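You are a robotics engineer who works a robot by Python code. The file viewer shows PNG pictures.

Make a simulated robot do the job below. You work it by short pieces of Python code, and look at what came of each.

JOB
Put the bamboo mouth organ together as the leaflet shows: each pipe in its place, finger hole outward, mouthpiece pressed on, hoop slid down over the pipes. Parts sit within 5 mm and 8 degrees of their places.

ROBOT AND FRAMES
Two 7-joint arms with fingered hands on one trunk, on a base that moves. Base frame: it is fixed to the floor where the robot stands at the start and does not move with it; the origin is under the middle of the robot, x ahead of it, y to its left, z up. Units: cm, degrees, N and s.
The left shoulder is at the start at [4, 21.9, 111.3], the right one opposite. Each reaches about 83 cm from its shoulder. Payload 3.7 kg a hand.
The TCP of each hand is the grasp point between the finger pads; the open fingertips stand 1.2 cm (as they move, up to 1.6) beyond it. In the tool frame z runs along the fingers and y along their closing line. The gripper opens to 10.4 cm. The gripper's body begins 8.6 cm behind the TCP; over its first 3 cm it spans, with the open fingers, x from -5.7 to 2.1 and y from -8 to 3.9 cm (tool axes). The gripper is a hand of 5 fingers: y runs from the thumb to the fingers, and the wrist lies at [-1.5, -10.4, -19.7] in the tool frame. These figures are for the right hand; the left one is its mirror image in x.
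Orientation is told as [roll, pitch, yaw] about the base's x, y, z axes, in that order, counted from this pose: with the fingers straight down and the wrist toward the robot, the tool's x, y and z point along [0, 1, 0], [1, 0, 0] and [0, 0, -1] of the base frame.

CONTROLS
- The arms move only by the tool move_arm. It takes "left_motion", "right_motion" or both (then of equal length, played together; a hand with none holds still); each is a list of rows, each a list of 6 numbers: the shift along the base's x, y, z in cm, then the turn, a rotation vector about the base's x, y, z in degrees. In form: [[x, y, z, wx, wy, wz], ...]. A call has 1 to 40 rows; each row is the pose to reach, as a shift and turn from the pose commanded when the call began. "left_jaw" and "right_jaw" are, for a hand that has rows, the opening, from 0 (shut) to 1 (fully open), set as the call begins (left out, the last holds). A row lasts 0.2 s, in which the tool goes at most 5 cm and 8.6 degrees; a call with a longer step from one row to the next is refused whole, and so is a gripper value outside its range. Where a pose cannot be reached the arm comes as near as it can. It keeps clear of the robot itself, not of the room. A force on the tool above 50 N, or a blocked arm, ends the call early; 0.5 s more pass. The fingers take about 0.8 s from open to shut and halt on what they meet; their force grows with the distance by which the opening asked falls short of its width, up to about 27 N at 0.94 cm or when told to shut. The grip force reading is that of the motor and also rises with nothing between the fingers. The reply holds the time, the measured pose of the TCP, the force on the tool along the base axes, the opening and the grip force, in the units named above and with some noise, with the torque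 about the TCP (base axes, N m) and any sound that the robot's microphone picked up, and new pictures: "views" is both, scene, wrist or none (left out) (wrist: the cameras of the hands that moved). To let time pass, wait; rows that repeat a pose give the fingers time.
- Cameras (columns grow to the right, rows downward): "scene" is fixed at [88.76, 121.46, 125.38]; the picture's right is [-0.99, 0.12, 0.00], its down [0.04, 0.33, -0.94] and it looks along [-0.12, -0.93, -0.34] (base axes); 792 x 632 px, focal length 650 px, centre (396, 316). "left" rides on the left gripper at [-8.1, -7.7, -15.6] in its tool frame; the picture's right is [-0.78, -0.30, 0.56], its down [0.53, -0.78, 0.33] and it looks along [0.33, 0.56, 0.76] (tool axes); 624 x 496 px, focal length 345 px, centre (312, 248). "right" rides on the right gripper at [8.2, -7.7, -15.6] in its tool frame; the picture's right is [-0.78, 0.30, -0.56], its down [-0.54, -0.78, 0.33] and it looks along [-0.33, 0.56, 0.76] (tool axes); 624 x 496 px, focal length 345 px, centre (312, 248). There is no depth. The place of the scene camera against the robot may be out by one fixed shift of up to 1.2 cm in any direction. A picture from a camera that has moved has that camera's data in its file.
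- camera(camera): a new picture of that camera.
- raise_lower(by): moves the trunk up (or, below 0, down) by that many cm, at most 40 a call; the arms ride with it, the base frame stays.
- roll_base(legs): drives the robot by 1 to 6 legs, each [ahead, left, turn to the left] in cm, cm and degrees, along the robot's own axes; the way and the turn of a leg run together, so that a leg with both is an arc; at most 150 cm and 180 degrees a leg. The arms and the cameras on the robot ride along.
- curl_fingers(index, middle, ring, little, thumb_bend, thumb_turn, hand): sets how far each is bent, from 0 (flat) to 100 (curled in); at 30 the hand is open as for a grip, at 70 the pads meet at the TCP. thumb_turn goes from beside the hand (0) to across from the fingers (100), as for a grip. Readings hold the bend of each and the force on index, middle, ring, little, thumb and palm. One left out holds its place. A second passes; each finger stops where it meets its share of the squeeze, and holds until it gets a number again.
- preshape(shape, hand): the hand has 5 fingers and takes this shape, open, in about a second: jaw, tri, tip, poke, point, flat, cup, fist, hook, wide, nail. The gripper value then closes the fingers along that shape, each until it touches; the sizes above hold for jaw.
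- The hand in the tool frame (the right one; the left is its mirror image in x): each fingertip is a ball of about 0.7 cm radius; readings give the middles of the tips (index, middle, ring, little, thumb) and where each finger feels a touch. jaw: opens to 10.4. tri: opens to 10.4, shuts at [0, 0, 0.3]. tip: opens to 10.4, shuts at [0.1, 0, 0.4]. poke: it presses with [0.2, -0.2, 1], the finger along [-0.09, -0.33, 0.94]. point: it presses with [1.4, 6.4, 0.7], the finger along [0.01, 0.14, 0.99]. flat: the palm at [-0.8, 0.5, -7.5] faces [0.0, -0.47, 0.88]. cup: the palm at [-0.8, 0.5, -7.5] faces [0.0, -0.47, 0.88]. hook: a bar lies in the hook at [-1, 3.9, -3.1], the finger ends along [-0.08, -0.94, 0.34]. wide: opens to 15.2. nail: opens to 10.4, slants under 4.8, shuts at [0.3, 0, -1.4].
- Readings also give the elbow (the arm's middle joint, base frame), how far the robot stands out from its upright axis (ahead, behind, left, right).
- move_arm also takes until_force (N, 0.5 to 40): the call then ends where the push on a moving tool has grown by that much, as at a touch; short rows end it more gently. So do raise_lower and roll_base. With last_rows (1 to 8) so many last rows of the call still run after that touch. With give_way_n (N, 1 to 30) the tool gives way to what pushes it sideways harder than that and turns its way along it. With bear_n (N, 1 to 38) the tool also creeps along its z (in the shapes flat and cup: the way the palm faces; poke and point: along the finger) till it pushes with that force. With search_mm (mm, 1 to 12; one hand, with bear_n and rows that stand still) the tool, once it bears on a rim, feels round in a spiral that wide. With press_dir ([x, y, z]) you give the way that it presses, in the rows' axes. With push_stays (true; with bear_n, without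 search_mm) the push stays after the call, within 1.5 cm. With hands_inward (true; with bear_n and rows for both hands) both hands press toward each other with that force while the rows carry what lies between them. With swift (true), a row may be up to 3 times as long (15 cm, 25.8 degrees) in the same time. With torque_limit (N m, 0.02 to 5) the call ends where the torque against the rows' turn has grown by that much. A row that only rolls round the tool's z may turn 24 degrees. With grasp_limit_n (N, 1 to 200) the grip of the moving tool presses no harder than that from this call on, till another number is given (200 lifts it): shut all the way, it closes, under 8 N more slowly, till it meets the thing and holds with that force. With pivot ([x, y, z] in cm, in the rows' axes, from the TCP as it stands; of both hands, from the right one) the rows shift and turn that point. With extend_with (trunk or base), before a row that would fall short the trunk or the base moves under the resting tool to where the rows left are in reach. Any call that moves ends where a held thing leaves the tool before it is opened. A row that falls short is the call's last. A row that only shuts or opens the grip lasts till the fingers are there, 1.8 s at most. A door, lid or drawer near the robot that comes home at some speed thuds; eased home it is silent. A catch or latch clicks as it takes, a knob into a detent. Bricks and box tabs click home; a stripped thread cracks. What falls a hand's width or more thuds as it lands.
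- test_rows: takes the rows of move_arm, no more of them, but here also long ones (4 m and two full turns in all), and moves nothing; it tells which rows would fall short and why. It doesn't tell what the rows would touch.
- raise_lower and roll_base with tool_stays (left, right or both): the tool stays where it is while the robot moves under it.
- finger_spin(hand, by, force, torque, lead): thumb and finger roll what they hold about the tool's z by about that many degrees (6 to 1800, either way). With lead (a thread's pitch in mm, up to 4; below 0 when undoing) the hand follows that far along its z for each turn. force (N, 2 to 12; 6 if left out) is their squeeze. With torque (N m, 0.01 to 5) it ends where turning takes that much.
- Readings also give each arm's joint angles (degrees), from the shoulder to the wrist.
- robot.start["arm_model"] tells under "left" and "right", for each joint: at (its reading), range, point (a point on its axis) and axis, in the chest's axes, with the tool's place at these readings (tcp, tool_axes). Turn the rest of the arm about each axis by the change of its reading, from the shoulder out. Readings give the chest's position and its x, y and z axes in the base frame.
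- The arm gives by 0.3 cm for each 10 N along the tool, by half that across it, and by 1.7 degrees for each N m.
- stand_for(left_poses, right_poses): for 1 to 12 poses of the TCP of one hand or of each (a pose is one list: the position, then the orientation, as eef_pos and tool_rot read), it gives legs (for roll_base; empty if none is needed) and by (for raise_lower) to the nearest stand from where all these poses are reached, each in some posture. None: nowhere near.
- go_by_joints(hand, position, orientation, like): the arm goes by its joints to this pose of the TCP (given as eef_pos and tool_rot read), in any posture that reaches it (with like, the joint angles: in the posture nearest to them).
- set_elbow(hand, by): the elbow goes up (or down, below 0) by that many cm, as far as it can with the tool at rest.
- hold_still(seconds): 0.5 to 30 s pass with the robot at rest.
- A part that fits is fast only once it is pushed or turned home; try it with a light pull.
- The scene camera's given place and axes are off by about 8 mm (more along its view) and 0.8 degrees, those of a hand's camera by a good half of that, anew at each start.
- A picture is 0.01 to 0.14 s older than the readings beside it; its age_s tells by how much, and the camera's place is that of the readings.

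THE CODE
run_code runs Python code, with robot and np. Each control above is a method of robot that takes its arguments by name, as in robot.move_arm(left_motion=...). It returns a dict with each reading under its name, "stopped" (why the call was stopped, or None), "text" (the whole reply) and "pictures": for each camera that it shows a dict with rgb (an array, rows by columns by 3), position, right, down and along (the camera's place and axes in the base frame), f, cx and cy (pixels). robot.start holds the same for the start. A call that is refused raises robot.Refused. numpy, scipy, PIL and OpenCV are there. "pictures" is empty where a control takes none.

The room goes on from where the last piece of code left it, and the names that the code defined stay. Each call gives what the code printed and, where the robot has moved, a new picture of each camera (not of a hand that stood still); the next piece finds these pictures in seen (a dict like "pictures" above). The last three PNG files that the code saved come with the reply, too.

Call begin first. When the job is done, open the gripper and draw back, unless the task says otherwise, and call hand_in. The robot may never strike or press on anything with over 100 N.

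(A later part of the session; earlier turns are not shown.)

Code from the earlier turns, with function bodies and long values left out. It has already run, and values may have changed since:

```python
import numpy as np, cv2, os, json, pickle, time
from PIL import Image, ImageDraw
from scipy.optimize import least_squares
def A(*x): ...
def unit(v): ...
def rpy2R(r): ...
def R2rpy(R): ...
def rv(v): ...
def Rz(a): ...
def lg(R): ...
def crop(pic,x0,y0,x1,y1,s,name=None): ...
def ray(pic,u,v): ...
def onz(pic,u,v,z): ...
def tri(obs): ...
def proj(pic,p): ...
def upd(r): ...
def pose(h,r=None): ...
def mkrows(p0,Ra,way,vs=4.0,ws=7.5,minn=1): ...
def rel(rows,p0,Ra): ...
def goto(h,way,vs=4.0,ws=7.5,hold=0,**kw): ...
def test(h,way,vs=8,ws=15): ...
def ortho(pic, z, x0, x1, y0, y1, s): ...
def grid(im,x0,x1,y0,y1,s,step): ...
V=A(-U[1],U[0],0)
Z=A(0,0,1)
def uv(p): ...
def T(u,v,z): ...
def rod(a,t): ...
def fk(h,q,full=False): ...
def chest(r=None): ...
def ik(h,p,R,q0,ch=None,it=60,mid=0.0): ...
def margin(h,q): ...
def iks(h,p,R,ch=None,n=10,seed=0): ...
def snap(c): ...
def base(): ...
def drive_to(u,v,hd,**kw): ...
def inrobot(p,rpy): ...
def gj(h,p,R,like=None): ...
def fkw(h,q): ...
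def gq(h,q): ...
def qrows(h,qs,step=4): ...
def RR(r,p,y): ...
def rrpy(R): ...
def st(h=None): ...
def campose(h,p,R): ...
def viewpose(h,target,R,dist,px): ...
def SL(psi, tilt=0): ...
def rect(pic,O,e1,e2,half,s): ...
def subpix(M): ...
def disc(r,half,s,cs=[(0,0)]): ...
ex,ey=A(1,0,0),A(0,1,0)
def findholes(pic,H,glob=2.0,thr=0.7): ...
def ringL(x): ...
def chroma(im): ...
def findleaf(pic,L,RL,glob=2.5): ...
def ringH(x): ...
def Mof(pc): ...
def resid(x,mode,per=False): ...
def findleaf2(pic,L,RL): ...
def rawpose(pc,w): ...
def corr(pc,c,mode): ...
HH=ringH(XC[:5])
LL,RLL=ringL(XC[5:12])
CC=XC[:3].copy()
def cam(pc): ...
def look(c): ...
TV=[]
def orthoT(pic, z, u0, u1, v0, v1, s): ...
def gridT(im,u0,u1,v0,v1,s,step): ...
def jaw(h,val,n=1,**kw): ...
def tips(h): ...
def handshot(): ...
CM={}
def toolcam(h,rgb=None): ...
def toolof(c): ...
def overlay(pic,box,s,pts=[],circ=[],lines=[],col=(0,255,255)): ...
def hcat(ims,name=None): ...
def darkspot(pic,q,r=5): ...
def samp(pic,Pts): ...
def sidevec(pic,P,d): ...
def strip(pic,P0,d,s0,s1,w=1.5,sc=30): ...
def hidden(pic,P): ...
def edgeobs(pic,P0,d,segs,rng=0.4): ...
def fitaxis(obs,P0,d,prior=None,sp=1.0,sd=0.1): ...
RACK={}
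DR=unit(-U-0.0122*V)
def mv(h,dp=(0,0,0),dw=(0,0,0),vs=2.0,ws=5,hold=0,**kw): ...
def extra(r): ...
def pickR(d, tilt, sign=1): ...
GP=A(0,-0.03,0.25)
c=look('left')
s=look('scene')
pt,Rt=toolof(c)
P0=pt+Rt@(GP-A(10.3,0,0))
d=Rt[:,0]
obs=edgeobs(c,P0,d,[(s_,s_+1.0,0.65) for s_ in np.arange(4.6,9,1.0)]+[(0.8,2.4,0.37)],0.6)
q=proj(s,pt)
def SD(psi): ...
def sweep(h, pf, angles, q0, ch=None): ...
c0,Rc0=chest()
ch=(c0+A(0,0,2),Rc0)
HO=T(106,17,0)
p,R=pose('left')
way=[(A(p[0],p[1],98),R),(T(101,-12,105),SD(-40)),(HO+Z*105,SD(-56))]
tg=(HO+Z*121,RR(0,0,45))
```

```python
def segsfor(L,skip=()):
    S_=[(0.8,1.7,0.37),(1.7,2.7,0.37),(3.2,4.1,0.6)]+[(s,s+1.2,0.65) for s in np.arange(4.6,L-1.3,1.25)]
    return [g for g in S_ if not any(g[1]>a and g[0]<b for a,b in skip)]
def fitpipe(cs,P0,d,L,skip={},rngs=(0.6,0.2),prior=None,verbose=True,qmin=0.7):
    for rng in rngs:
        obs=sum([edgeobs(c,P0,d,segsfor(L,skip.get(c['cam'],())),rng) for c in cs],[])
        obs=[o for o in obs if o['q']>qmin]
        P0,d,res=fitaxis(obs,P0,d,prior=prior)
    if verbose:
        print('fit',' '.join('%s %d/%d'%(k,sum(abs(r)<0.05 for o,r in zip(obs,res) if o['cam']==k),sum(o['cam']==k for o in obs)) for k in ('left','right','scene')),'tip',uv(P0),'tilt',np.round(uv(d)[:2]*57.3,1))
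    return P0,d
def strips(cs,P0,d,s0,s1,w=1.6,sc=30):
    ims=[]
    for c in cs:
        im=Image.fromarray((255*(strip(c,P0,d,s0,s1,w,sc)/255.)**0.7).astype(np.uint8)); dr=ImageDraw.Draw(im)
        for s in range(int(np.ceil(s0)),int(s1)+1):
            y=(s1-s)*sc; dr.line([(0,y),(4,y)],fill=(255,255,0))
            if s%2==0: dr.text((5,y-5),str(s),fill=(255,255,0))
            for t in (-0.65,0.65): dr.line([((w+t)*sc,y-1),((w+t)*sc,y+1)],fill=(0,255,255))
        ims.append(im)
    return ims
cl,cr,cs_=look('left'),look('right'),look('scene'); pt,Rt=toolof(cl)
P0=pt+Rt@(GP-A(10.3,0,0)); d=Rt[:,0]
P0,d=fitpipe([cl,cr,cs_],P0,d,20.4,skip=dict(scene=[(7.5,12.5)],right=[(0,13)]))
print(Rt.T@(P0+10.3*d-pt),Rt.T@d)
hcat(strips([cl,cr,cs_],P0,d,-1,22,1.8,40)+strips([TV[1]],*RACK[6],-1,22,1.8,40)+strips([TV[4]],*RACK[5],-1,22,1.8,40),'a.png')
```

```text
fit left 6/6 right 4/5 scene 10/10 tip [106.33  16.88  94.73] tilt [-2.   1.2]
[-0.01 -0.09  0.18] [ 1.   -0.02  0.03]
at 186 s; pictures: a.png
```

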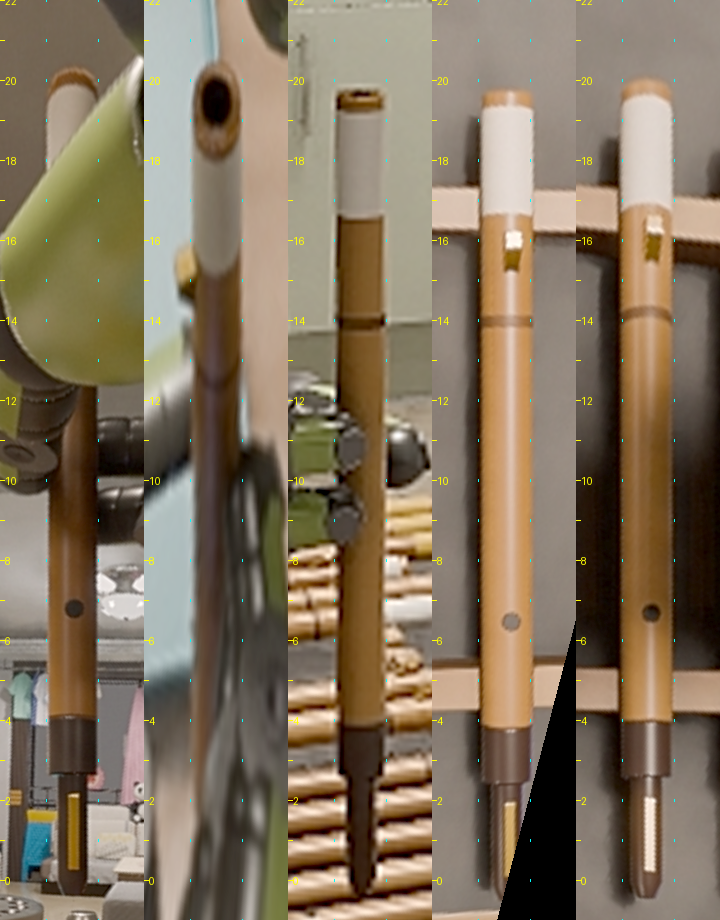

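```python
LEN=dict(W=20.0,Y=24.0,G=28.5,B=33.5,R=39.0); RP=0.625
def segsfor(L,skip=()):
    S_=[(0.8,1.8,0.37),(1.8,2.8,0.37),(3.2,4.1,0.59)]+[(s,s+1.2,RP) for s in np.arange(4.6,L-1.3,1.25)]
    return [g for g in S_ if not any(g[1]>a and g[0]<b for a,b in skip)]
def facing(c,P,d): m=c['position']-P; return unit(m-d*(m@d))
def stepat(c,P0,d,s0=4.3,rng=1.0,sign=1,feat=lambda p:p[...,0]-p[...,2]*0.8):
    m=facing(c,P0+s0*d,d); n=np.cross(d,m); ss=np.arange(s0-rng-0.4,s0+rng+0.4,0.01); th=np.radians([-35,-20,-8,8,20,35])
    pr=samp(c,P0+ss[:,None,None]*d+RP*(np.cos(th)[None,:,None]*m+np.sin(th)[None,:,None]*n))
    f=np.median(feat(pr),1); k=np.r_[np.ones(30),-np.ones(30)]/30; g=np.convolve(f,k,'same')*sign; g[:40]=0;g[-40:]=0
    i=int(np.nanargmax(g)); return ss[i]-0.005-s0,float(g[i])
def fitlen(cs,P0,d,rng=1.0,verbose=True):
    o=[(stepat(c,P0,d,rng=rng),c) for c in cs if not hidden(c,P0+4.3*d)]
    w=A([min(q,25)*c['f']/np.linalg.norm(P0-c['position']) for (ds,q),c in o]); ds=A([x[0][0] for x in o])
    if verbose: print('len',[(c['cam'],round(float(a),2),round(b)) for (a,b),c in o])
    return P0+d*float(w@ds/w.sum())
def holedir(c,P0,d,show=None):
    ob=[o for o in edgeobs(c,P0,d,[(4.6,5.5,RP),(5.5,6.5,RP),(6.5,7.5,RP),(7.5,8.5,RP)],0.2) if o['q']>0.5]
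    Pc=P0+(np.median([o['c'] for o in ob])*ob[0]['n'] if ob else 0)
    m=facing(c,Pc+7*d,d); n=np.cross(d,m); ss=np.arange(5.9,8.1,0.02); th=np.arange(-75,75.1,1.0); t=np.radians(th)
    pr=samp(c,Pc+ss[:,None,None]*d+(RP+0.01)*(np.cos(t)[None,:,None]*m+np.sin(t)[None,:,None]*n))
    f=(pr[...,0]-pr[...,2]); bg=np.median(f,0,keepdims=True); f=(1-f/np.maximum(bg,8)).astype(np.float32)
    a,b=np.meshgrid(np.radians(np.arange(-28,29))*RP,np.arange(-17,18)*0.02); tp=np.clip((0.21-np.hypot(a,b))/0.06+0.5,0,1).astype(np.float32)
    x,y,q=subpix(cv2.matchTemplate(np.nan_to_num(f),tp,cv2.TM_CCOEFF_NORMED)); ang=x+28-75; s=5.9+(y+17)*0.02
    return np.cos(np.radians(ang))*m+np.sin(np.radians(ang))*n,dict(ang=round(float(ang),1),s=round(float(s),2),q=round(float(q),2),n=len(ob))
def az(v): return float((np.degrees(np.arctan2(v[1],v[0]))-198+180)%360-180)
P0=fitlen([cl,cs_],P0,d); hd,inf=holedir(cl,P0,d); print(uv(P0),az(hd),inf)
for i in (3,4,5):
    Pq=fitlen([TV[1],TV[4]],*RACK[i])
    for c in (TV[1],TV[2],TV[4]):
        h_,inf=holedir(c,Pq,DR); print(i,np.round(np.degrees(np.arctan2(h_@V,h_[2])),1),inf)
# straighten the pipe with the left hand
def rotto(a,b):
    w=np.cross(a,b); s=np.linalg.norm(w); return w/max(s,1e-9)*np.degrees(np.arctan2(s,a@b))
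mv('left',dw=rotto(d,Z))
cl,cr,cs_=look('left'),look('right'),look('scene'); Pm=P0+10.6*d
P0,d=fitpipe([cl,cr,cs_],Pm-10.6*Z,Z,20,skip=dict(scene=[(7.5,13)],right=[(0,13.5)])); P0=fitlen([cl,cs_],P0,d)
GT=A(0,0.15,-1.1)  # pipe top in the right tool frame
pt,Rt=toolof(cr); print('top in right tool',Rt.T@(P0+20*d-pt))
```

```text
len [('left', -0.26, 47), ('scene', -0.19, 43)]
[106.34  16.87  94.5 ] 102.84446702723113 {'ang': 5.4, 's': 6.85, 'q': 0.94, 'n': 4}
len [('left', -0.46, 68), ('left', -0.42, 72)]
3 1.6 {'ang': -5.3, 's': 6.9, 'q': 0.94, 'n': 4}
3 -3.7 {'ang': -7.5, 's': 7.0, 'q': 0.93, 'n': 4}
3 4.5 {'ang': 2.9, 's': 6.95, 'q': 0.94, 'n': 4}
len [('left', -0.15, 60), ('left', -0.09, 69)]
4 -0.5 {'ang': -1.9, 's': 6.91, 'q': 0.94, 'n': 4}
4 -3.2 {'ang': -1.0, 's': 7.01, 'q': 0.92, 'n': 4}
4 4.2 {'ang': 9.2, 's': 6.95, 'q': 0.96, 'n': 4}
len [('left', -0.4, 63), ('left', -0.35, 66)]
5 0.7 {'ang': 4.4, 's': 6.91, 'q': 0.94, 'n': 4}
5 1.5 {'ang': 9.3, 's': 7.01, 'q': 0.93, 'n': 4}
5 1.9 {'ang': 13.2, 's': 6.96, 'q': 0.93, 'n': 4}
fit left 6/6 right 4/4 scene 10/10 tip [106.06  17.02  94.49] tilt [-0.2  0. ]
len [('left', -0.08, 43), ('scene', -0.02, 42)]
top in right tool [-0.35 -0.15  6.49]
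at 187 s; pictures: scene
```

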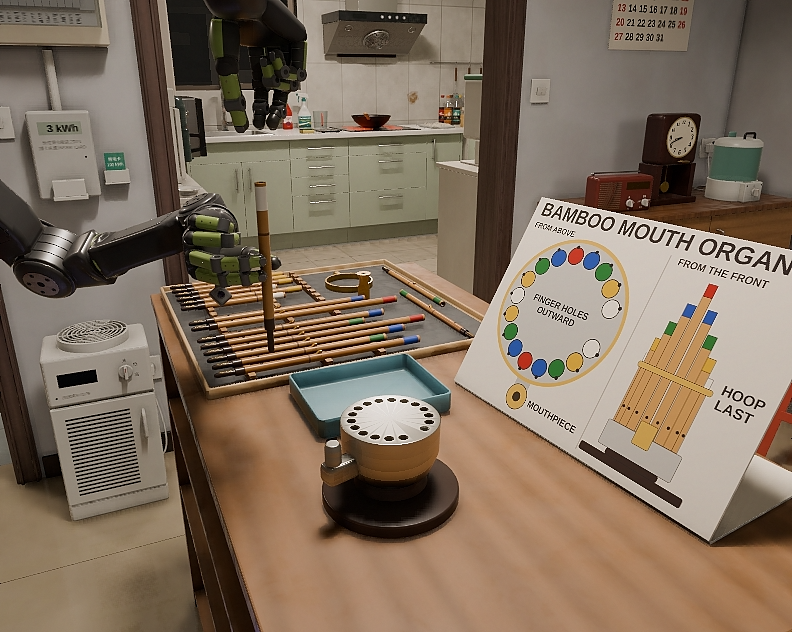

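```python
def holedir(c,P0,d):
    ob=[o for o in edgeobs(c,P0,d,[(4.6,5.5,RP),(5.5,6.5,RP),(6.5,7.5,RP),(7.5,8.5,RP),(8.5,9.4,RP)],0.25) if o['q']>0.5]
    off=0
    if len(ob)>=3:
        so=least_squares(lambda z:[z[0]+z[1]*(o['s']-7)-o['c'] for o in ob]+[z[1]*0.5],[np.median([o['c'] for o in ob]),0],loss='cauchy',f_scale=0.015); off=so.x[0]*ob[0]['n']
    Pc=P0+off
    m=facing(c,Pc+7*d,d); n=np.cross(d,m); ss=np.arange(5.9,8.1,0.02); th=np.arange(-75,75.1,1.0); t=np.radians(th)
    pr=samp(c,Pc+ss[:,None,None]*d+(RP+0.01)*(np.cos(t)[None,:,None]*m+np.sin(t)[None,:,None]*n))
    f=(pr[...,0]-pr[...,2]); bg=np.median(f,0,keepdims=True); f=(1-f/np.maximum(bg,8)).astype(np.float32)
    a,b=np.meshgrid(np.radians(np.arange(-28,29))*RP,np.arange(-17,18)*0.02); tp=np.clip((0.21-np.hypot(a,b))/0.06+0.5,0,1).astype(np.float32)
    x,y,q=subpix(cv2.matchTemplate(np.nan_to_num(f),tp,cv2.TM_CCOEFF_NORMED)); ang=x+28-75; s=5.9+(y+17)*0.02
    return np.cos(np.radians(ang))*m+np.sin(np.radians(ang))*n,dict(ang=round(float(ang),1),s=round(float(s),2),q=round(float(q),2),n=len(ob))
e=Rt.T@(P0+20*d-pt)-GT
mv('right',Rt@A(e[0],e[1],e[2]-2.5),vs=2); r=mv('right',Rt@A(0,0,2.5),vs=1,until_force=4)
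c1=look('right')
jaw('right',0,n=2,grasp_limit_n=10); tips('right'); tips('left'); st()
c2=look('right'); s2=look('scene'); q=proj(s2,P0+20*d)
hcat([crop(c1,250,260,390,400,3),crop(c2,250,260,390,400,3),crop(s2,q[0]-45,q[1]-50,q[0]+45,q[1]+40,4.66)],'a.png')
```

```text
right tri op 0.46 gf 9.9 bend [71.0, 68.0, 97.0, 98.0, 67.0, 100.0] ff [5.2, 7.3, 0.0, 0.0, 7.4, 0.0] 
   tips [[0.87, 0.32, 0.3], [-0.95, 1.04, 0.4], [-2.47, -0.61, -5.91], [-3.54, -0.88, -6.53], [-0.03, -1.16, 0.24]]
left tri op 0.72 gf 9.9 bend [67.0, 66.0, 100.0, 100.0, 67.0, 100.0] ff [4.9, 4.5, 0.1, 0.0, 9.1, 0.1] 
   tips [[-0.75, 1.13, 0.45], [0.89, 1.07, 0.55], [2.47, -0.43, -6.64], [3.7, -0.46, -6.94], [0.02, -1.13, 0.3]]
left uv [106.04  16.96 105.06] rpy [  91.8    0.7 -145.9] F [-0.8  0.3 -0.5] op 0.72 q [  32   15  -40   95  108  -52 -157] elb [130. -24.  98.]
right uv [105.95  17.42 113.45] rpy [ 0.2  0.1 44.8] F [-0.1 -0.1 -0.4] op 0.46 q [ 116   52 -102  114   96  -56   21] elb [128.  51. 132.]
at 191 s; pictures: scene, right, a.png
```

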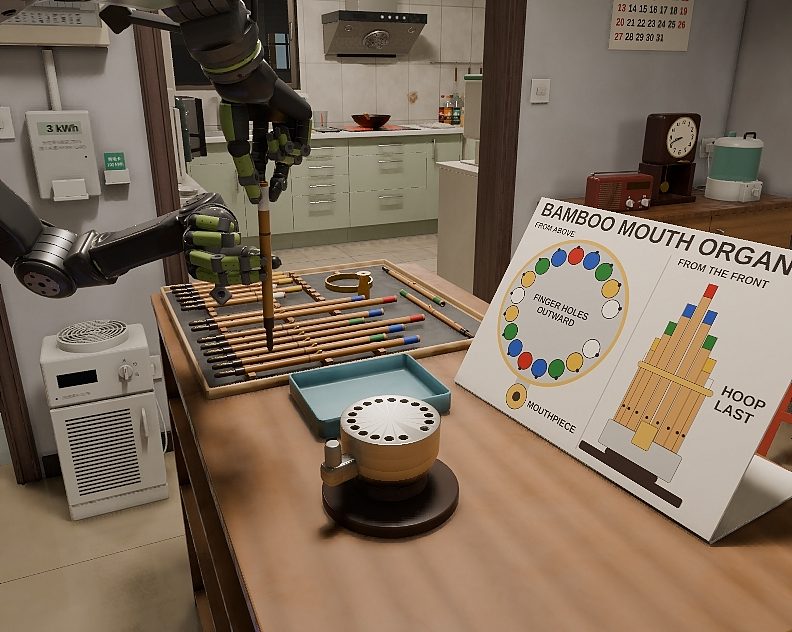

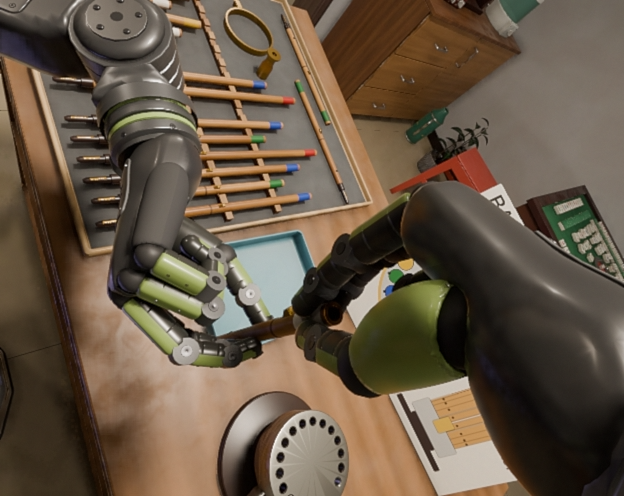

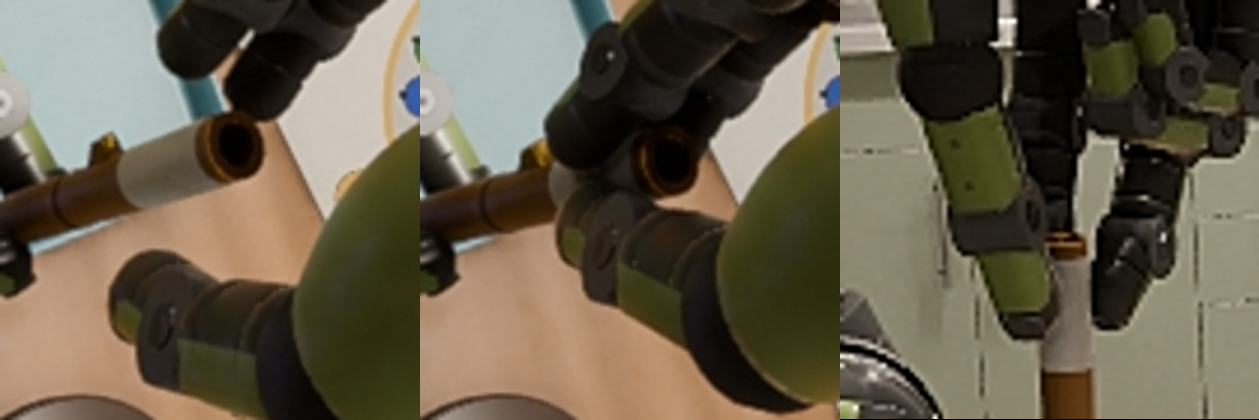

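```python
def topintool(c,L,Pg=None,dg=None):
    tc=toolcam('right',c['rgb']); tc['cam']='x'
    P=A(0,0.1,GT[2]); dd=A(0,0,1.)
    return tc
jaw('right',0.28,grasp_limit_n=200); tips('right')
cl,cr,cs_=look('left'),look('right'),look('scene')
P0,d=fitpipe([cl,cs_],P0,d,20,skip=dict(scene=[(7.5,13),(17,21)])); P0=fitlen([cl,cs_],P0,d)
hd,inf=holedir(cl,P0,d); print(az(hd),inf)
pt,Rt=toolof(cr); tp=Rt.T@(P0+20*d-pt); print('top',tp)
tc=toolcam('right',cr['rgb'])
def ringtop(c,P,d,rng=0.6):
    # centre of the dark bore at the pipe's top, on the plane through P
    e1=unit(np.cross(d,[0.3,1,0.1])); e2=np.cross(d,e1)
    im=rect(c,P,e1,e2,0.6+rng,40).astype(np.float32); f=im[...,0]-0.6*im[...,2]
    tp=disc(0.6,0.6,40)-2*disc(0.38,0.6,40)
    x,y,q=subpix(cv2.matchTemplate(f,tp,cv2.TM_CCOEFF_NORMED,mask=(disc(0.6,0.6,40)>0.5).astype(np.float32)))
    return P+(x/40-rng)*e1+(y/40-rng)*e2,float(q)
pp,q=ringtop(tc,tp,A(0,0,1.)); print('by own camera',pp,q)
mv('right',Rt@A(pp[0]-0.03,pp[1]-0.15,0))
cr=look('right'); tc=toolcam('right',cr['rgb']); pp,q=ringtop(tc,A(0,0.1,tp[2]),A(0,0,1.)); print('after',pp,q)
for o in (0.12,0.07,0.04):
    jaw('right',o,n=2); tips('right')
cl=look('left'); hd,inf=holedir(cl,P0,d); print(az(hd),inf)
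c2=look('right'); hcat([overlay(tc,(250,260,390,400),3,pts=[pp]),crop(c2,250,260,390,400,3)],'a.png')
```

```text
right tri op 3.19 gf 0.0 bend [59.0, 59.0, 95.0, 96.0, 58.0, 100.0] ff [0.0, 0.1, 0.0, 0.0, 0.1, 0.1] 
   tips [[0.92, 2.23, 0.25], [-0.94, 2.19, 0.41], [-2.53, -0.75, -5.61], [-3.59, -0.81, -6.22], [0.1, -2.26, 0.2]]
fit left 6/6 right 0/0 scene 7/7 tip [105.95  16.96  94.43] tilt [0.2 0.4]
len [('left', 0.05, 43), ('scene', 0.09, 41)]
104.9743490858026 {'ang': 7.3, 's': 6.86, 'q': 0.95, 'n': 4}
top [ 0.18  0.2  -1.06]
by own camera [ 0.24 -0.02 -1.06] 0.8238846063613892
after [ 0.04  0.12 -1.06] 0.8316549062728882
right tri op 1.16 gf 3.5 bend [68.0, 70.0, 99.0, 100.0, 65.0, 100.0] ff [2.2, 2.1, 0.1, 0.0, 2.8, 0.0] 
   tips [[0.89, 1.12, 0.28], [-0.93, 0.81, 0.26], [-2.46, -0.65, -6.23], [-3.65, -0.78, -6.7], [0.12, -1.02, 0.13]]
right tri op 0.89 gf 5.5 bend [68.0, 70.0, 100.0, 100.0, 66.0, 100.0] ff [3.8, 3.1, 0.0, 0.1, 4.8, 0.0] 
   tips [[0.91, 1.04, 0.38], [-0.93, 0.81, 0.26], [-2.58, -0.48, -6.48], [-3.75, -0.45, -7.03], [0.04, -0.97, 0.2]]
right tri op 0.72 gf 10.8 bend [68.0, 70.0, 100.0, 100.0, 67.0, 100.0] ff [6.5, 6.9, 0.0, 0.0, 8.3, 0.0] 
   tips [[0.91, 1.04, 0.38], [-0.93, 0.81, 0.26], [-2.51, -0.46, -6.52], [-3.75, -0.45, -7.03], [0.12, -1.02, 0.14]]
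101.86707575032074 {'ang': 3.8, 's': 6.85, 'q': 0.95, 'n': 4}
at 196 s; pictures: scene, a.png
```

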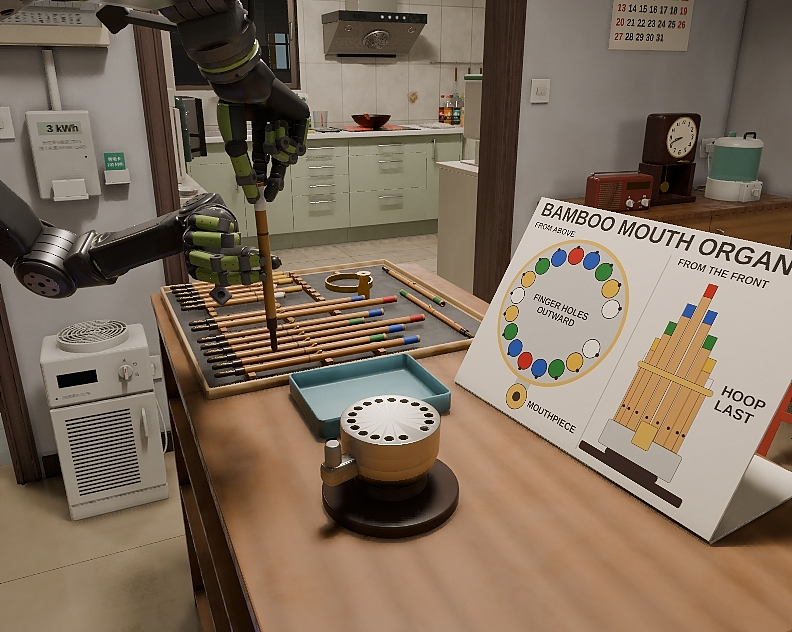

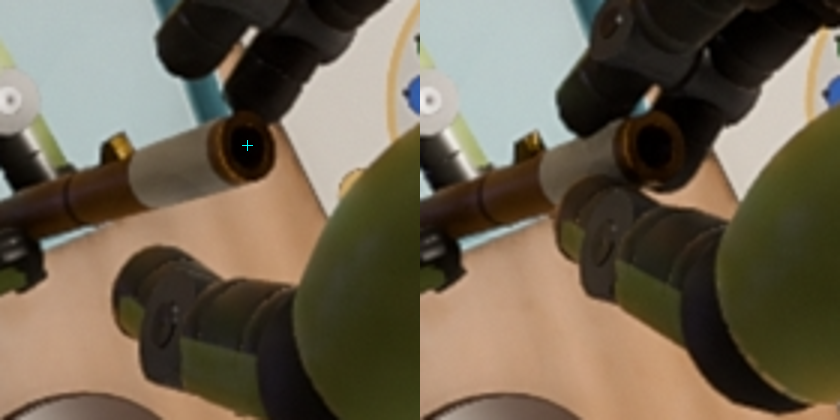

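```python
jaw('left',0.16,n=2); jaw('left',0.4); tips('right')
p,R=pose('left'); mv('left',-R[:,2]*3.0,vs=1.5)
cl,cr,cs_=look('left'),look('right'),look('scene'); pt,Rt=toolof(cr)
top=pt+Rt@A(0.05,0.15,-1.06)
P0,d=fitpipe([cl,cs_],P0,unit(top-P0),20,skip=dict(scene=[(17,21)]),rngs=(1.0,0.4,0.2)); P0=fitlen([cl,cs_],P0,d)
P0,d=fitpipe([cl,cs_,cr],P0,d,20,skip=dict(scene=[(17,21)],right=[(16,21)]),rngs=(0.3,0.2))
hd,inf=holedir(cl,P0,d); print(az(hd),inf); print('top',Rt.T@(P0+20*d-pt),Rt.T@d)
hcat(strips([cl,cr,cs_],P0,d,-1,22,1.8,30),'a.png')
```

```text
right tri op 0.52 gf 2.9 bend [68.0, 70.0, 100.0, 100.0, 67.0, 100.0] ff [3.3, 2.9, 0.0, 0.0, 2.8, 0.0] 
   tips [[0.94, 1.02, 0.35], [-0.97, 0.72, 0.36], [-2.46, -0.73, -6.3], [-3.68, -0.68, -6.7], [0.13, -1.28, 0.19]]
fit left 7/7 right 0/0 scene 12/12 tip [105.65  17.47  94.5 ] tilt [ 1.9 -2.2]
len [('left', -0.11, 51), ('scene', 0.0, 42)]
fit left 7/7 right 8/9 scene 12/12 tip [105.64  17.34  94.43] tilt [ 2.1 -1. ]
106.21857097073655 {'ang': 4.1, 's': 6.84, 'q': 0.95, 'n': 5}
top [ 0.2   0.12 -1.06] [ 0.04 -0.01 -1.  ]
at 200 s; pictures: scene, left, a.png
```

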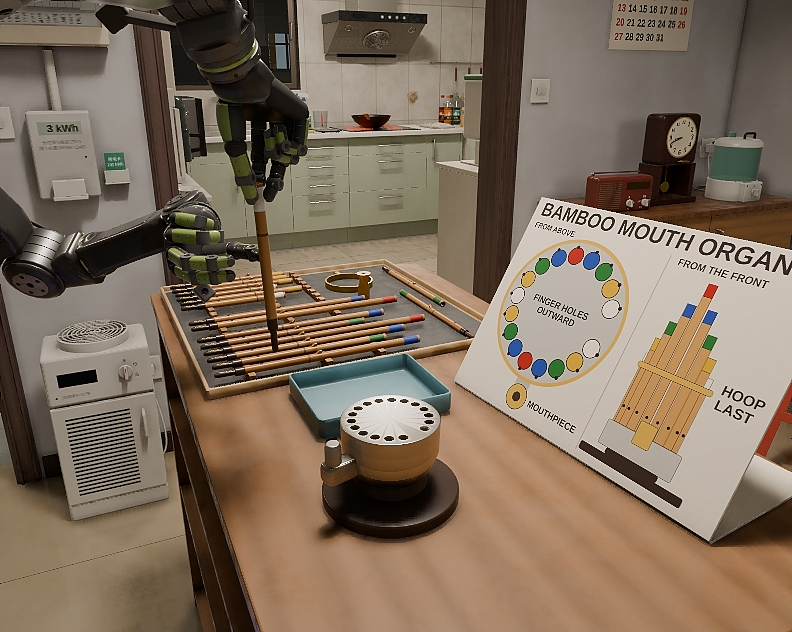

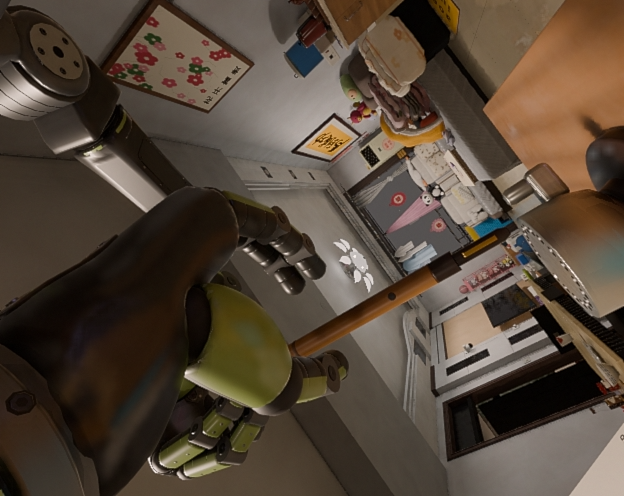

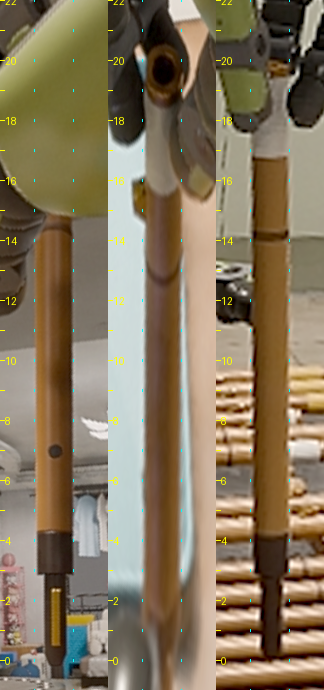

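```python
jaw('right',0.0,n=3,grasp_limit_n=9); tips('right')
upd(robot.hold_still(seconds=1.5)); tips('right')
cl,cr,cs_=look('left'),look('right'),look('scene'); pt,Rt=toolof(cr)
P0,d=fitpipe([cl,cs_,cr],P0,d,20,skip=dict(scene=[(17,21)],right=[(16,21)]),rngs=(0.6,0.3,0.2)); P0=fitlen([cl,cs_],P0,d)
hd,inf=holedir(cl,P0,d); print(az(hd),inf); print('top',Rt.T@(P0+20*d-pt),Rt.T@d)
HS=A([(0,-1.6,0.3,0.9),(0,-2.7,-1.8,1.0),(0,-3.8,-4.8,1.3),(0,-3.5,-8,1.9),(0.9,1.6,0.3,0.8),(0.95,3,-1.1,0.9),(1.1,4.4,-3.2,1.0),(1.3,3.7,-7.5,1.2),(-0.9,1.6,0.4,0.8),(-0.95,3.1,-1.1,0.9),(-0.9,4.6,-3.2,1.0),(-2.8,3.2,-3.4,1.0),(-2.6,0.4,-3.6,1.0),(-4.5,2.3,-3.6,1.0),(-4,0,-4.2,1.0),(-4.3,2.5,-7.8,1.3),(-1.5,0,-10,3.6),(-1.5,-3.5,-12,3.8),(-1.5,-7,-15.5,3.8),(-1.5,-10.4,-19.7,4.5),(8.6,-8.2,-16.3,2.8)])
def handpts(h,p,R):
    X=HS[:,:3]*(A(-1,1,1) if h=='left' else 1); return p+X@R.T,HS[:,3]
def clear(h,p,R):
    X,r=handpts(h,p,R); return float((np.linalg.norm(X[:,:2]-CC[:2],axis=1)-r-5.2).min()),float((X[:,2]-r).min())
def SDt(psi,t): return Rz(198+psi)@rv([0,t,0])@np.array([[0,0,1],[0,-1,0],[1,0,0.]])
for psi,t,dist,px in [(0,45,26,(470,150)),(15,40,26,(470,130)),(25,40,26,(450,120)),(10,30,26,(480,130)),(30,50,26,(450,120))]:
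    p,R=viewpose('left',CC+Z*2,SDt(psi,t),dist,px); cp=campose('left',p,R)
    print(psi,t,uv(p),'cam',uv(cp['position']),'clear',np.round(clear('left',p,R),1),proj(cp,CC+Z*12),test('left',(p,R))[:100].replace('\n',' '))
```

```text
right tri op 0.34 gf 8.7 bend [67.0, 70.0, 100.0, 100.0, 68.0, 100.0] ff [5.9, 5.1, 0.1, 0.0, 8.1, 0.1] 
   tips [[0.88, 0.98, 0.41], [-0.9, 0.65, 0.44], [-2.38, -0.38, -6.5], [-3.72, -0.52, -7.02], [0.08, -1.04, 0.32]]
right tri op 0.27 gf 8.3 bend [67.0, 70.0, 100.0, 100.0, 68.0, 100.0] ff [5.8, 5.3, 0.0, 0.0, 8.5, 0.1] 
   tips [[0.88, 0.98, 0.41], [-0.9, 0.65, 0.44], [-2.45, -0.49, -6.5], [-3.72, -0.52, -7.02], [0.08, -1.04, 0.32]]
fit left 2/4 right 9/9 scene 1/5 tip [105.73  17.51  94.43] tilt [ 3.7 -1.4]
len [('left', 0.05, 17), ('scene', 0.1, 42)]
148.52338897021355 {'ang': 47.0, 's': 6.82, 'q': 0.78, 'n': 2}
top [ 0.67 -0.38 -1.11] [ 0.07 -0.03 -1.  ]
0 45 [ 93.24  25.8  105.94] cam [109.81  18.05 111.21] clear [ -3.3 104.3] [330.14 160.  ] left hand would fall short: row 4, 5 (row 4: the arm would meet the other arm; short by 0.9 cm and 4
15 40 [ 95.52  24.13 106.31] cam [113.92  21.04 110.11] clear [ -2.6 104.6] [325.68 149.87] left hand would fall short: row 6 (row 6: the arm would meet the robot's body; short by 2.0 cm and 1
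25 40 [ 97.36  22.84 105.37] cam [116.01  23.   109.17] clear [ -1.6 103.7] [305.18 138.49] left hand would fall short: row 6 (row 6: the arm would meet the robot's body; short by 1.7 cm and 1
10 30 [ 96.88  25.08 107.34] cam [115.33  20.46 108.14] clear [ -3.4 105.2] [333.99 172.84] left hand would fall short: row 5 (row 5: the arm would meet the robot's body; short by 1.4 cm and 6
30 50 [ 96.5   21.86 104.41] cam [114.28  23.18 111.1 ] clear [ -1.2 102.8] [309.54 111.5 ] left hand would fall short: row 7 (row 7: the arm would meet the robot's body; short by 1.8 cm and 1
at 203 s; pictures: scene
```

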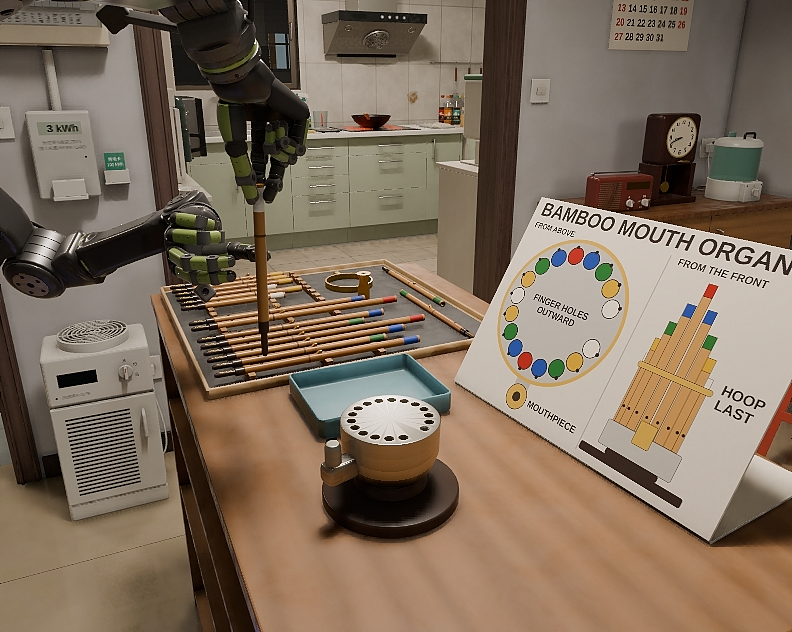

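```python
def rad(s): return np.where(s<3.0,0.37,np.where(s<4.3,0.59,RP))
def linesearch(c,P0,d,L,skip=(),wf=3.0,wt=0.6):
    ss=np.arange(0.8,L-0.5,0.25); ss=np.array([s for s in ss if not hidden(c,P0+s*d) and not any(a<s<b for a,b in skip)])
    if len(ss)<8: return []
    n=sidevec(c,P0+d*L/2,d); w=max(wf,wt)+1; tt=np.arange(-w,w,0.025)
    pr=np.sqrt(np.nan_to_num(samp(c,P0+ss[:,None,None]*d+tt[None,:,None]*n)).clip(0,255)+5)
    pr=np.stack([pr.mean(2),2*(pr[...,0]-pr[...,2])],-1); pxs=np.linalg.norm(P0+d*L/2-c['position'])/c['f']
    g=np.linalg.norm(cv2.GaussianBlur(np.gradient(pr,axis=1),(0,1),sigmaX=max(0.5*pxs/0.025,1),sigmaY=0.01),axis=2)*pxs/0.025; g=np.minimum(g,2.5)
    k=np.round(rad(ss)/0.025).astype(int); E=np.array([np.sqrt(np.roll(g[i],k[i])*np.roll(g[i],-k[i]))+0.2*(np.roll(g[i],k[i])+np.roll(g[i],-k[i])) for i in range(len(ss))])
    a=np.arange(-wf,wf,0.04); b=np.arange(-wt,wt+.01,0.04); off=a[:,None,None]*(1-ss/L)+b[None,:,None]*(ss/L)
    sc_=E[np.arange(len(ss)),np.round((off+w)/0.025).astype(int)].mean(2); i,j=np.unravel_index(np.argmax(sc_),sc_.shape)
    return [dict(s=s,n=n,P=P0+s*d+n*(a[i]*(1-s/L)+b[j]*s/L),sig=0.06,cam=c['cam'],q=sc_[i,j]) for s in (ss[0],ss[len(ss)//2],ss[-1])]
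def findpipe(cs,P0,d,L,skip={},wf=3.0,wt=0.6,grip=None,verbose=True):
    prior=None
    if grip is not None:
        gs,gp,sg=grip
        prior=lambda P,dd:np.cross(P+dd*gs-gp,dd)/sg
    obs=sum([linesearch(c,P0,d,L,skip.get(c['cam'],()),wf,wt) for c in cs],[])
    P0,d,res=fitaxis(obs,P0,d,prior=prior,sp=3,sd=0.2)
    return fitpipe(cs,P0,d,L,skip,rngs=(0.3,0.2),prior=prior,verbose=verbose)
def skipR(L): return dict(scene=[(L-3,L+1)],right=[(L-3.5,L+1)],left=[(L-3,L+1)])
gp=pt+Rt@A(0.05,0.1,0.35)
P0,d=findpipe([cl,cs_,cr],gp-Z*18.6,Z,20,skipR(20),grip=(18.6,gp,0.15)); P0=fitlen([cl,cs_],P0,d)
hd,inf=holedir(cl,P0,d); print(az(hd),inf); print('top',Rt.T@(P0+20*d-pt),Rt.T@d)
hcat(strips([cl,cr,cs_],P0,d,-1,22,1.8,25),'a.png')
```

```text
fit left 6/7 right 9/10 scene 11/12 tip [106.92  17.49  94.4 ] tilt [-1.9 -1.3]
len [('left', -0.07, 50), ('scene', -0.03, 45)]
102.85625232042258 {'ang': 3.8, 's': 6.86, 'q': 0.95, 'n': 5}
top [ 0.11  0.18 -0.98] [-0.    0.04 -1.  ]
at 203 s; pictures: a.png
```

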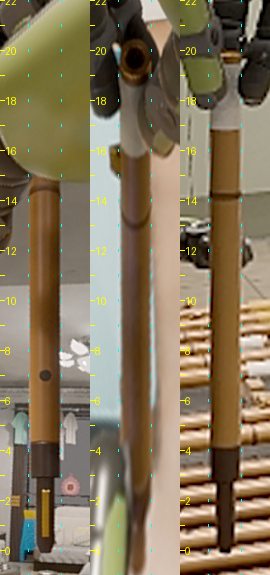

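```python
HD=hd
cands=[]
for psi in range(-50,21,10):
  for t in (0,15,30,45):
    for azc in (-40,-50,-60):
      for dist in (24,27,30):
        for zc in (100,104,108):
            R=SDt(psi,t); cp_=CC-dist*(Rz(198+azc)@ex); cp_[2]=zc; p=cp_-R@CM['left'][0]
            cp=campose('left',p,R); cp.update(rgb=cl['rgb'],cam='left')
            pts=[CC+A(dx,dy,dz) for dx,dy in ((6,0),(-6,0),(0,6),(0,-6)) for dz in (0,9)]
            if any(hidden(cp,x) for x in pts): continue
            c_,zl=clear('left',p,R)
            if c_>4 and zl>89: cands.append((dist,psi,t,azc,zc,p,R,c_))
print(len(cands))
cands.sort(key=lambda x:(x[0],-x[7]))
for x in cands[:25]: print(x[:5],uv(x[5]),round(x[7],1),proj(campose('left',x[5],x[6]),CC).round(),test('left',(x[5],x[6]))[:90].split('\n')[0])
```

```text
54
(27, 0, 45, -60, 100) [94.04 17.26 94.56] 4.9 [298.  95.] every row is in reach
(27, 0, 45, -60, 104) [94.04 17.26 98.56] 4.9 [348.  94.] every row is in reach
(27, 0, 45, -60, 108) [ 94.04  17.26 102.56] 4.9 [393.  94.] every row is in reach
(27, 20, 45, -40, 104) [99.56 16.95 98.56] 4.9 [348.  94.] every row is in reach
(27, 20, 45, -40, 108) [ 99.56  16.95 102.56] 4.9 [393.  94.] every row is in reach
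(27, 10, 45, -50, 100) [96.79 16.87 94.56] 4.9 [298.  95.] every row is in reach
(27, 10, 45, -50, 104) [96.79 16.87 98.56] 4.9 [348.  94.] every row is in reach
(27, 10, 45, -50, 108) [ 96.79  16.87 102.56] 4.9 [393.  94.] every row is in reach
(30, 0, 45, -60, 100) [95.54 14.67 94.56] 7.3 [287.  96.] every row is in reach
(30, 0, 45, -60, 104) [95.54 14.67 98.56] 7.3 [333.  95.] every row is in reach
(30, 0, 45, -60, 108) [ 95.54  14.67 102.56] 7.3 [375.  95.] every row is in reach
(30, 20, 45, -40, 100) [101.86  15.03  94.56] 7.3 [287.  96.] every row is in reach
(30, 20, 45, -40, 104) [101.86  15.03  98.56] 7.3 [333.  95.] every row is in reach
(30, 20, 45, -40, 108) [101.86  15.03 102.56] 7.3 [375.  95.] every row is in reach
(30, 10, 45, -50, 100) [98.72 14.57 94.56] 7.3 [287.  96.] every row is in reach
(30, 10, 45, -50, 104) [98.72 14.57 98.56] 7.3 [333.  95.] every row is in reach
(30, 10, 45, -50, 108) [ 98.72  14.57 102.56] 7.3 [375.  95.] every row is in reach
(30, -40, 15, -50, 100) [108.59  27.1  103.86] 5.6 [529. 325.] every row is in reach
(30, -50, 15, -60, 100) [107.44  25.3  103.86] 5.6 [529. 325.] every row is in reach
(30, -30, 15, -40, 100) [109.4   29.08 103.86] 5.6 [529. 325.] every row is in reach
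(30, -10, 0, -50, 100) [102.62  20.32 108.27] 5.5 [503.  80.] every row is in reach
(30, -20, 0, -60, 100) [100.38  19.65 108.27] 5.5 [503.  80.] every row is in reach
(30, 0, 0, -40, 100) [104.7   21.36 108.27] 5.5 [503.  80.] left hand would fall short: row 4 (row 4: the arm would meet the robot's body; short by 1.
(30, -40, 30, -50, 108) [108.28  27.36 107.18] 5.3 [519. 337.] every row is in reach
(30, -50, 30, -60, 108) [107.19  25.6  107.18] 5.3 [519. 337.] every row is in reach
at 203 s; pictures: scene
```

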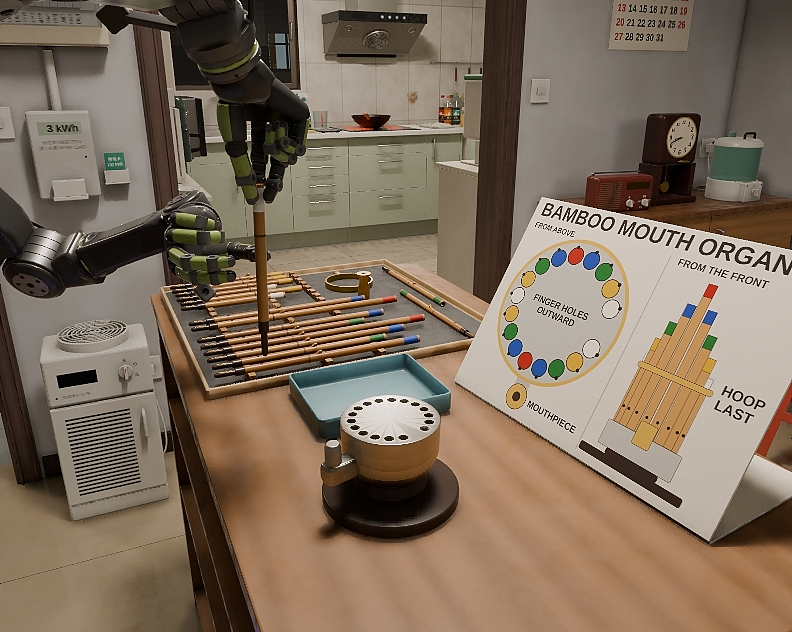

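```python
def radial(i): return unit((HH[i]-CC)*A(1,1,0))
def frame(d,h): h=unit(h-d*(h@d)); return np.c_[h,np.cross(d,h),d]
PIPE={}
def setpipe(P0,d,hd,pt,Rt):
    PIPE.update(t=Rt.T@(P0-pt),F=Rt.T@frame(d,hd))
def bestpose(h):
    return toolof(look(h))
def pipenow(pt=None,Rt=None):
    if pt is None: pt,Rt=bestpose('right')
    F=Rt@PIPE['F']; return pt+Rt@PIPE['t'],F[:,2],F[:,0]
def pipemove(way,cur=None,vs=3,ws=6,hold=0,**kw):
    # way: list of (tip, d, hd); rows interpolate the TCP; relative to the commanded pose
    pt,Rt=cur or bestpose('right'); w=[]
    for tip,d,hd in way:
        R=frame(d,hd)@PIPE['F'].T; w.append((tip-R@PIPE['t'],R))
    rows=mkrows(pt,Rt,w,vs,ws); rows+=[rows[-1]]*hold
    rr=rel(rows,pt,Rt)
    t=robot.test_rows(right_motion=rr)['text']
    if not t.startswith('every'): raise RuntimeError(t[:400])
    r=upd(robot.move_arm(right_motion=rr,**kw))
    if r['stopped']: print('STOPPED',r['stopped'])
    return r
setpipe(P0,d,HD,pt,Rt)
I=8
pipemove([(P0+V*5,Z,radial(I)),(HH[I]+Z*3,Z,radial(I)),(HH[I]+Z*1.0,Z,radial(I))]); st('right'); tips('right')
WATCH=(T(101.9,14.5,98.6),SDt(20,45))
print(test('left',WATCH)[:100]); goto('left',WATCH); st('left')
def pnp(c,H=None):
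    o,sh,s_=findholes(c,HH,glob=0.5); lf=findleaf2(c,LL,RLL)
    def mk(z):
        M=rv(z[3:])@Mof(c); return dict(c,position=c['position']+z[:3],right=M[:,0],down=M[:,1],along=M[:,2])
    def f(z):
        c2=mk(z); return np.r_[np.array([proj(c2,HH[i])-q for i,q in o.items()]+[proj(c2,LL[i])-q for i,q in lf.items()]).ravel()/0.2,z[:3]/0.1,z[3:]/0.15]
    so=least_squares(f,np.zeros(6),loss='cauchy',f_scale=2); print('pnp',c['cam'],len(o),len(lf),so.x,round(float(np.median(np.abs(so.fun[:-6]))*0.2),2) if len(o)+len(lf) else '')
    return mk(so.x)
cl,cr,cs_=pnp(look('left')),look('right'),pnp(look('scene')); pt,Rt=toolof(cr)
P0,d,hd=pipenow(pt,Rt); gp=P0+18.6*d
P0,d=findpipe([cl,cs_,cr],P0,d,20,skipR(20),wf=1.5,grip=(18.6,gp,0.15)); P0=fitlen([cl,cs_],P0,d,rng=0.6)
print('tip-hole',uv(P0-HH[I]))
ims=[]
for c,w in ((cl,70),(cs_,60),(cr,50)):
    q=proj(c,HH[I]+Z*1.5); ims.append(overlay(c,(q[0]-w,q[1]-w,q[0]+w,q[1]+w),220/w,pts=[HH[I],P0]))
hcat(ims,'a.png')
```

```text
right uv [ 98.63  29.06 111.56] rpy [-0.2 -2.4 45.6] F [-0.4  0.4  0.1] op 0.26 q [ 108   60 -100   96  106  -56  -12] elb [131.  54. 128.]
right tri op 0.26 gf 9.0 bend [67.0, 70.0, 100.0, 100.0, 68.0, 100.0] ff [5.9, 5.5, 0.0, 0.0, 8.3, 0.0] 
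   tips [[0.88, 0.98, 0.41], [-0.9, 0.65, 0.44], [-2.48, -0.51, -6.58], [-3.72, -0.52, -7.02], [0.08, -1.04, 0.32]]
every row is in reach
left fingertips at the last pose, as now bent (base frame): [[90.9, 47.7, 97.6
left uv [101.81  14.59  98.49] rpy [ 45.4   0.4 -70. ] F [0.8 0.6 1.7] op 3.93 q [ 34  -4 -52 104  -2 -79 -28] elb [129. -13.  98.]
pnp left 11 2 [-0.06 -0.13  0.02  0.18  0.11 -0.1 ] 0.05
pnp scene 17 10 [-0.    0.    0.01  0.01 -0.    0.  ] 0.04
fit left 12/12 right 1/11 scene 11/12 tip [98.91 28.38 92.45] tilt [-0.5  1.5]
len [('left', 0.1, 29), ('scene', 0.07, 38)]
tip-hole [ 0.26 -0.39  1.02]
at 207 s; pictures: scene, right, left, a.png
```

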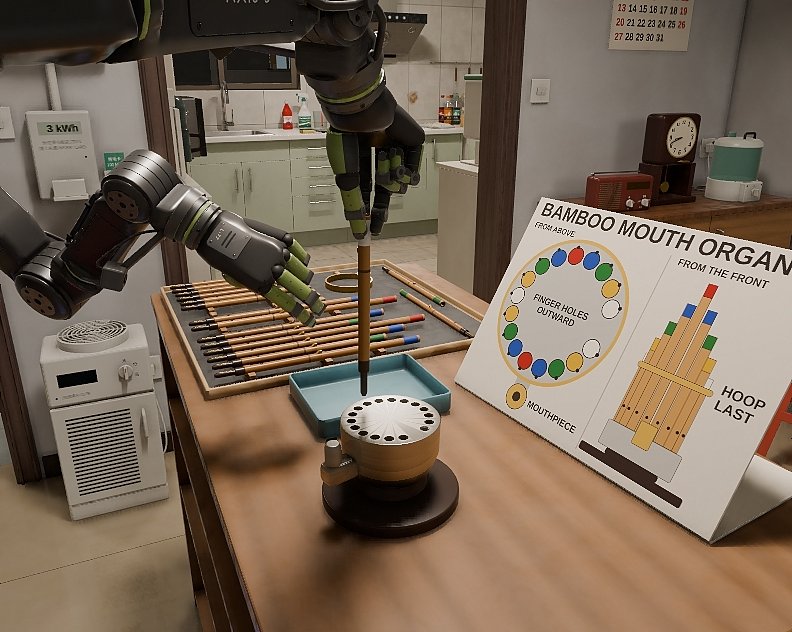

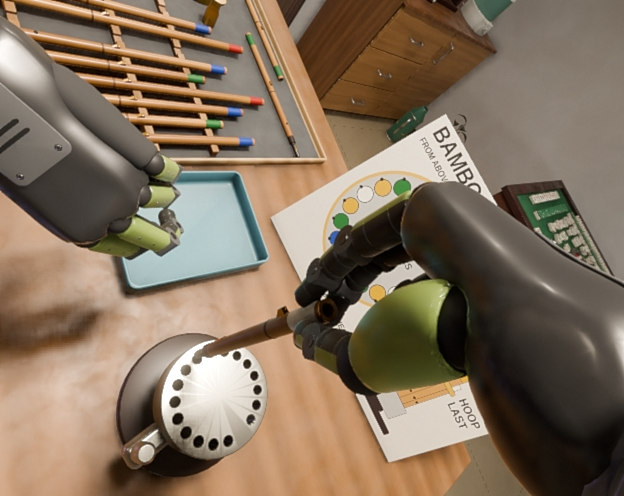

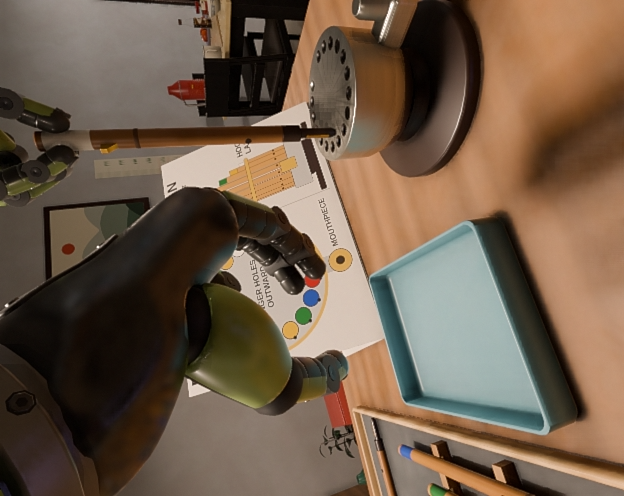

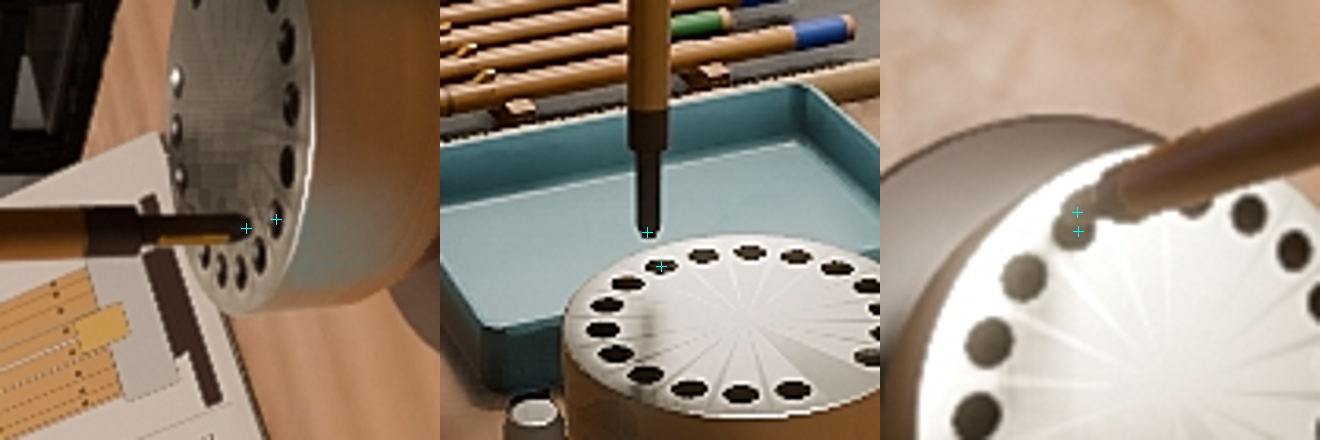

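```python
def fitlen(cs,P0,d,rng=1.0,verbose=True):
    o=[(stepat(c,P0,d,s0=4.4,rng=rng),c) for c in cs if not hidden(c,P0+4.4*d)]
    w=A([min(q,25)**2*c['f']/np.linalg.norm(P0-c['position']) for (ds,q),c in o]); ds=A([x[0][0] for x in o])
    if verbose: print('len',[(c['cam'],round(float(a),2),round(b)) for (a,b),c in o])
    return P0+d*float(w@ds/w.sum())
def measure(L,wf=1.0,uselen=True,yaw=True,skip=None):
    global cl,cr,cs_,pt,Rt
    cl,cr,cs_=pnp(look('left')),look('right'),look('scene'); pt,Rt=toolof(cr)
    P0,d,hd=pipenow(pt,Rt); gp=P0+(L-1.4)*d
    P0,d=findpipe([cl,cs_],P0,d,L,skip or skipR(L),wf=wf,grip=(L-1.4,gp,0.2))
    if uselen: P0=fitlen([cl,cs_],P0,d,rng=0.6)
    if yaw:
        for c in (cl,cs_):
            if facing(c,P0+7*d,d)@hd>0.45:
                h2,inf=holedir(c,P0,d); print('yaw',c['cam'],round(az(h2),1),'model',round(az(hd),1),inf)
    setpipe(P0,d,hd,pt,Rt); return P0,d,hd
def holeview(I,P0,name='a.png'):
    ims=[]
    for c,w in ((cl,70),(cs_,60),(cr,50)):
        q=proj(c,HH[I]+Z*1.5); ims.append(overlay(c,(q[0]-w,q[1]-w,q[0]+w,q[1]+w),160/w,pts=[HH[I],P0]))
    return hcat(ims,name)
P0,d,hd=measure(20)
pipemove([(HH[I]+Z*0.5,Z,radial(I))],cur=(pt,Rt),hold=1)
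P0,d,hd=measure(20); print('tip-hole',uv(P0-HH[I]))
holeview(I,P0)
```

```text
pnp left 11 2 [-0.06 -0.13  0.01  0.17  0.11 -0.09] 0.05
fit left 12/12 right 0/0 scene 12/12 tip [98.9  28.41 92.45] tilt [-0.5  1.5]
len [('left', -0.01, 29), ('scene', -0.03, 39)]
yaw left 101.7 model 103.5 {'ang': -42.7, 's': 7.0, 'q': 0.87, 'n': 5}
pnp left 11 2 [-0.05 -0.11 -0.05  0.04  0.16 -0.12] 0.08
fit left 12/12 right 0/0 scene 11/12 tip [98.67 28.7  92.03] tilt [0.  0.2]
len [('left', -0.03, 29), ('scene', -0.02, 43)]
yaw left 102.1 model 103.6 {'ang': -42.4, 's': 6.98, 'q': 0.88, 'n': 5}
tip-hole [ 0.02 -0.08  0.48]
at 208 s; pictures: scene, right, a.png
```

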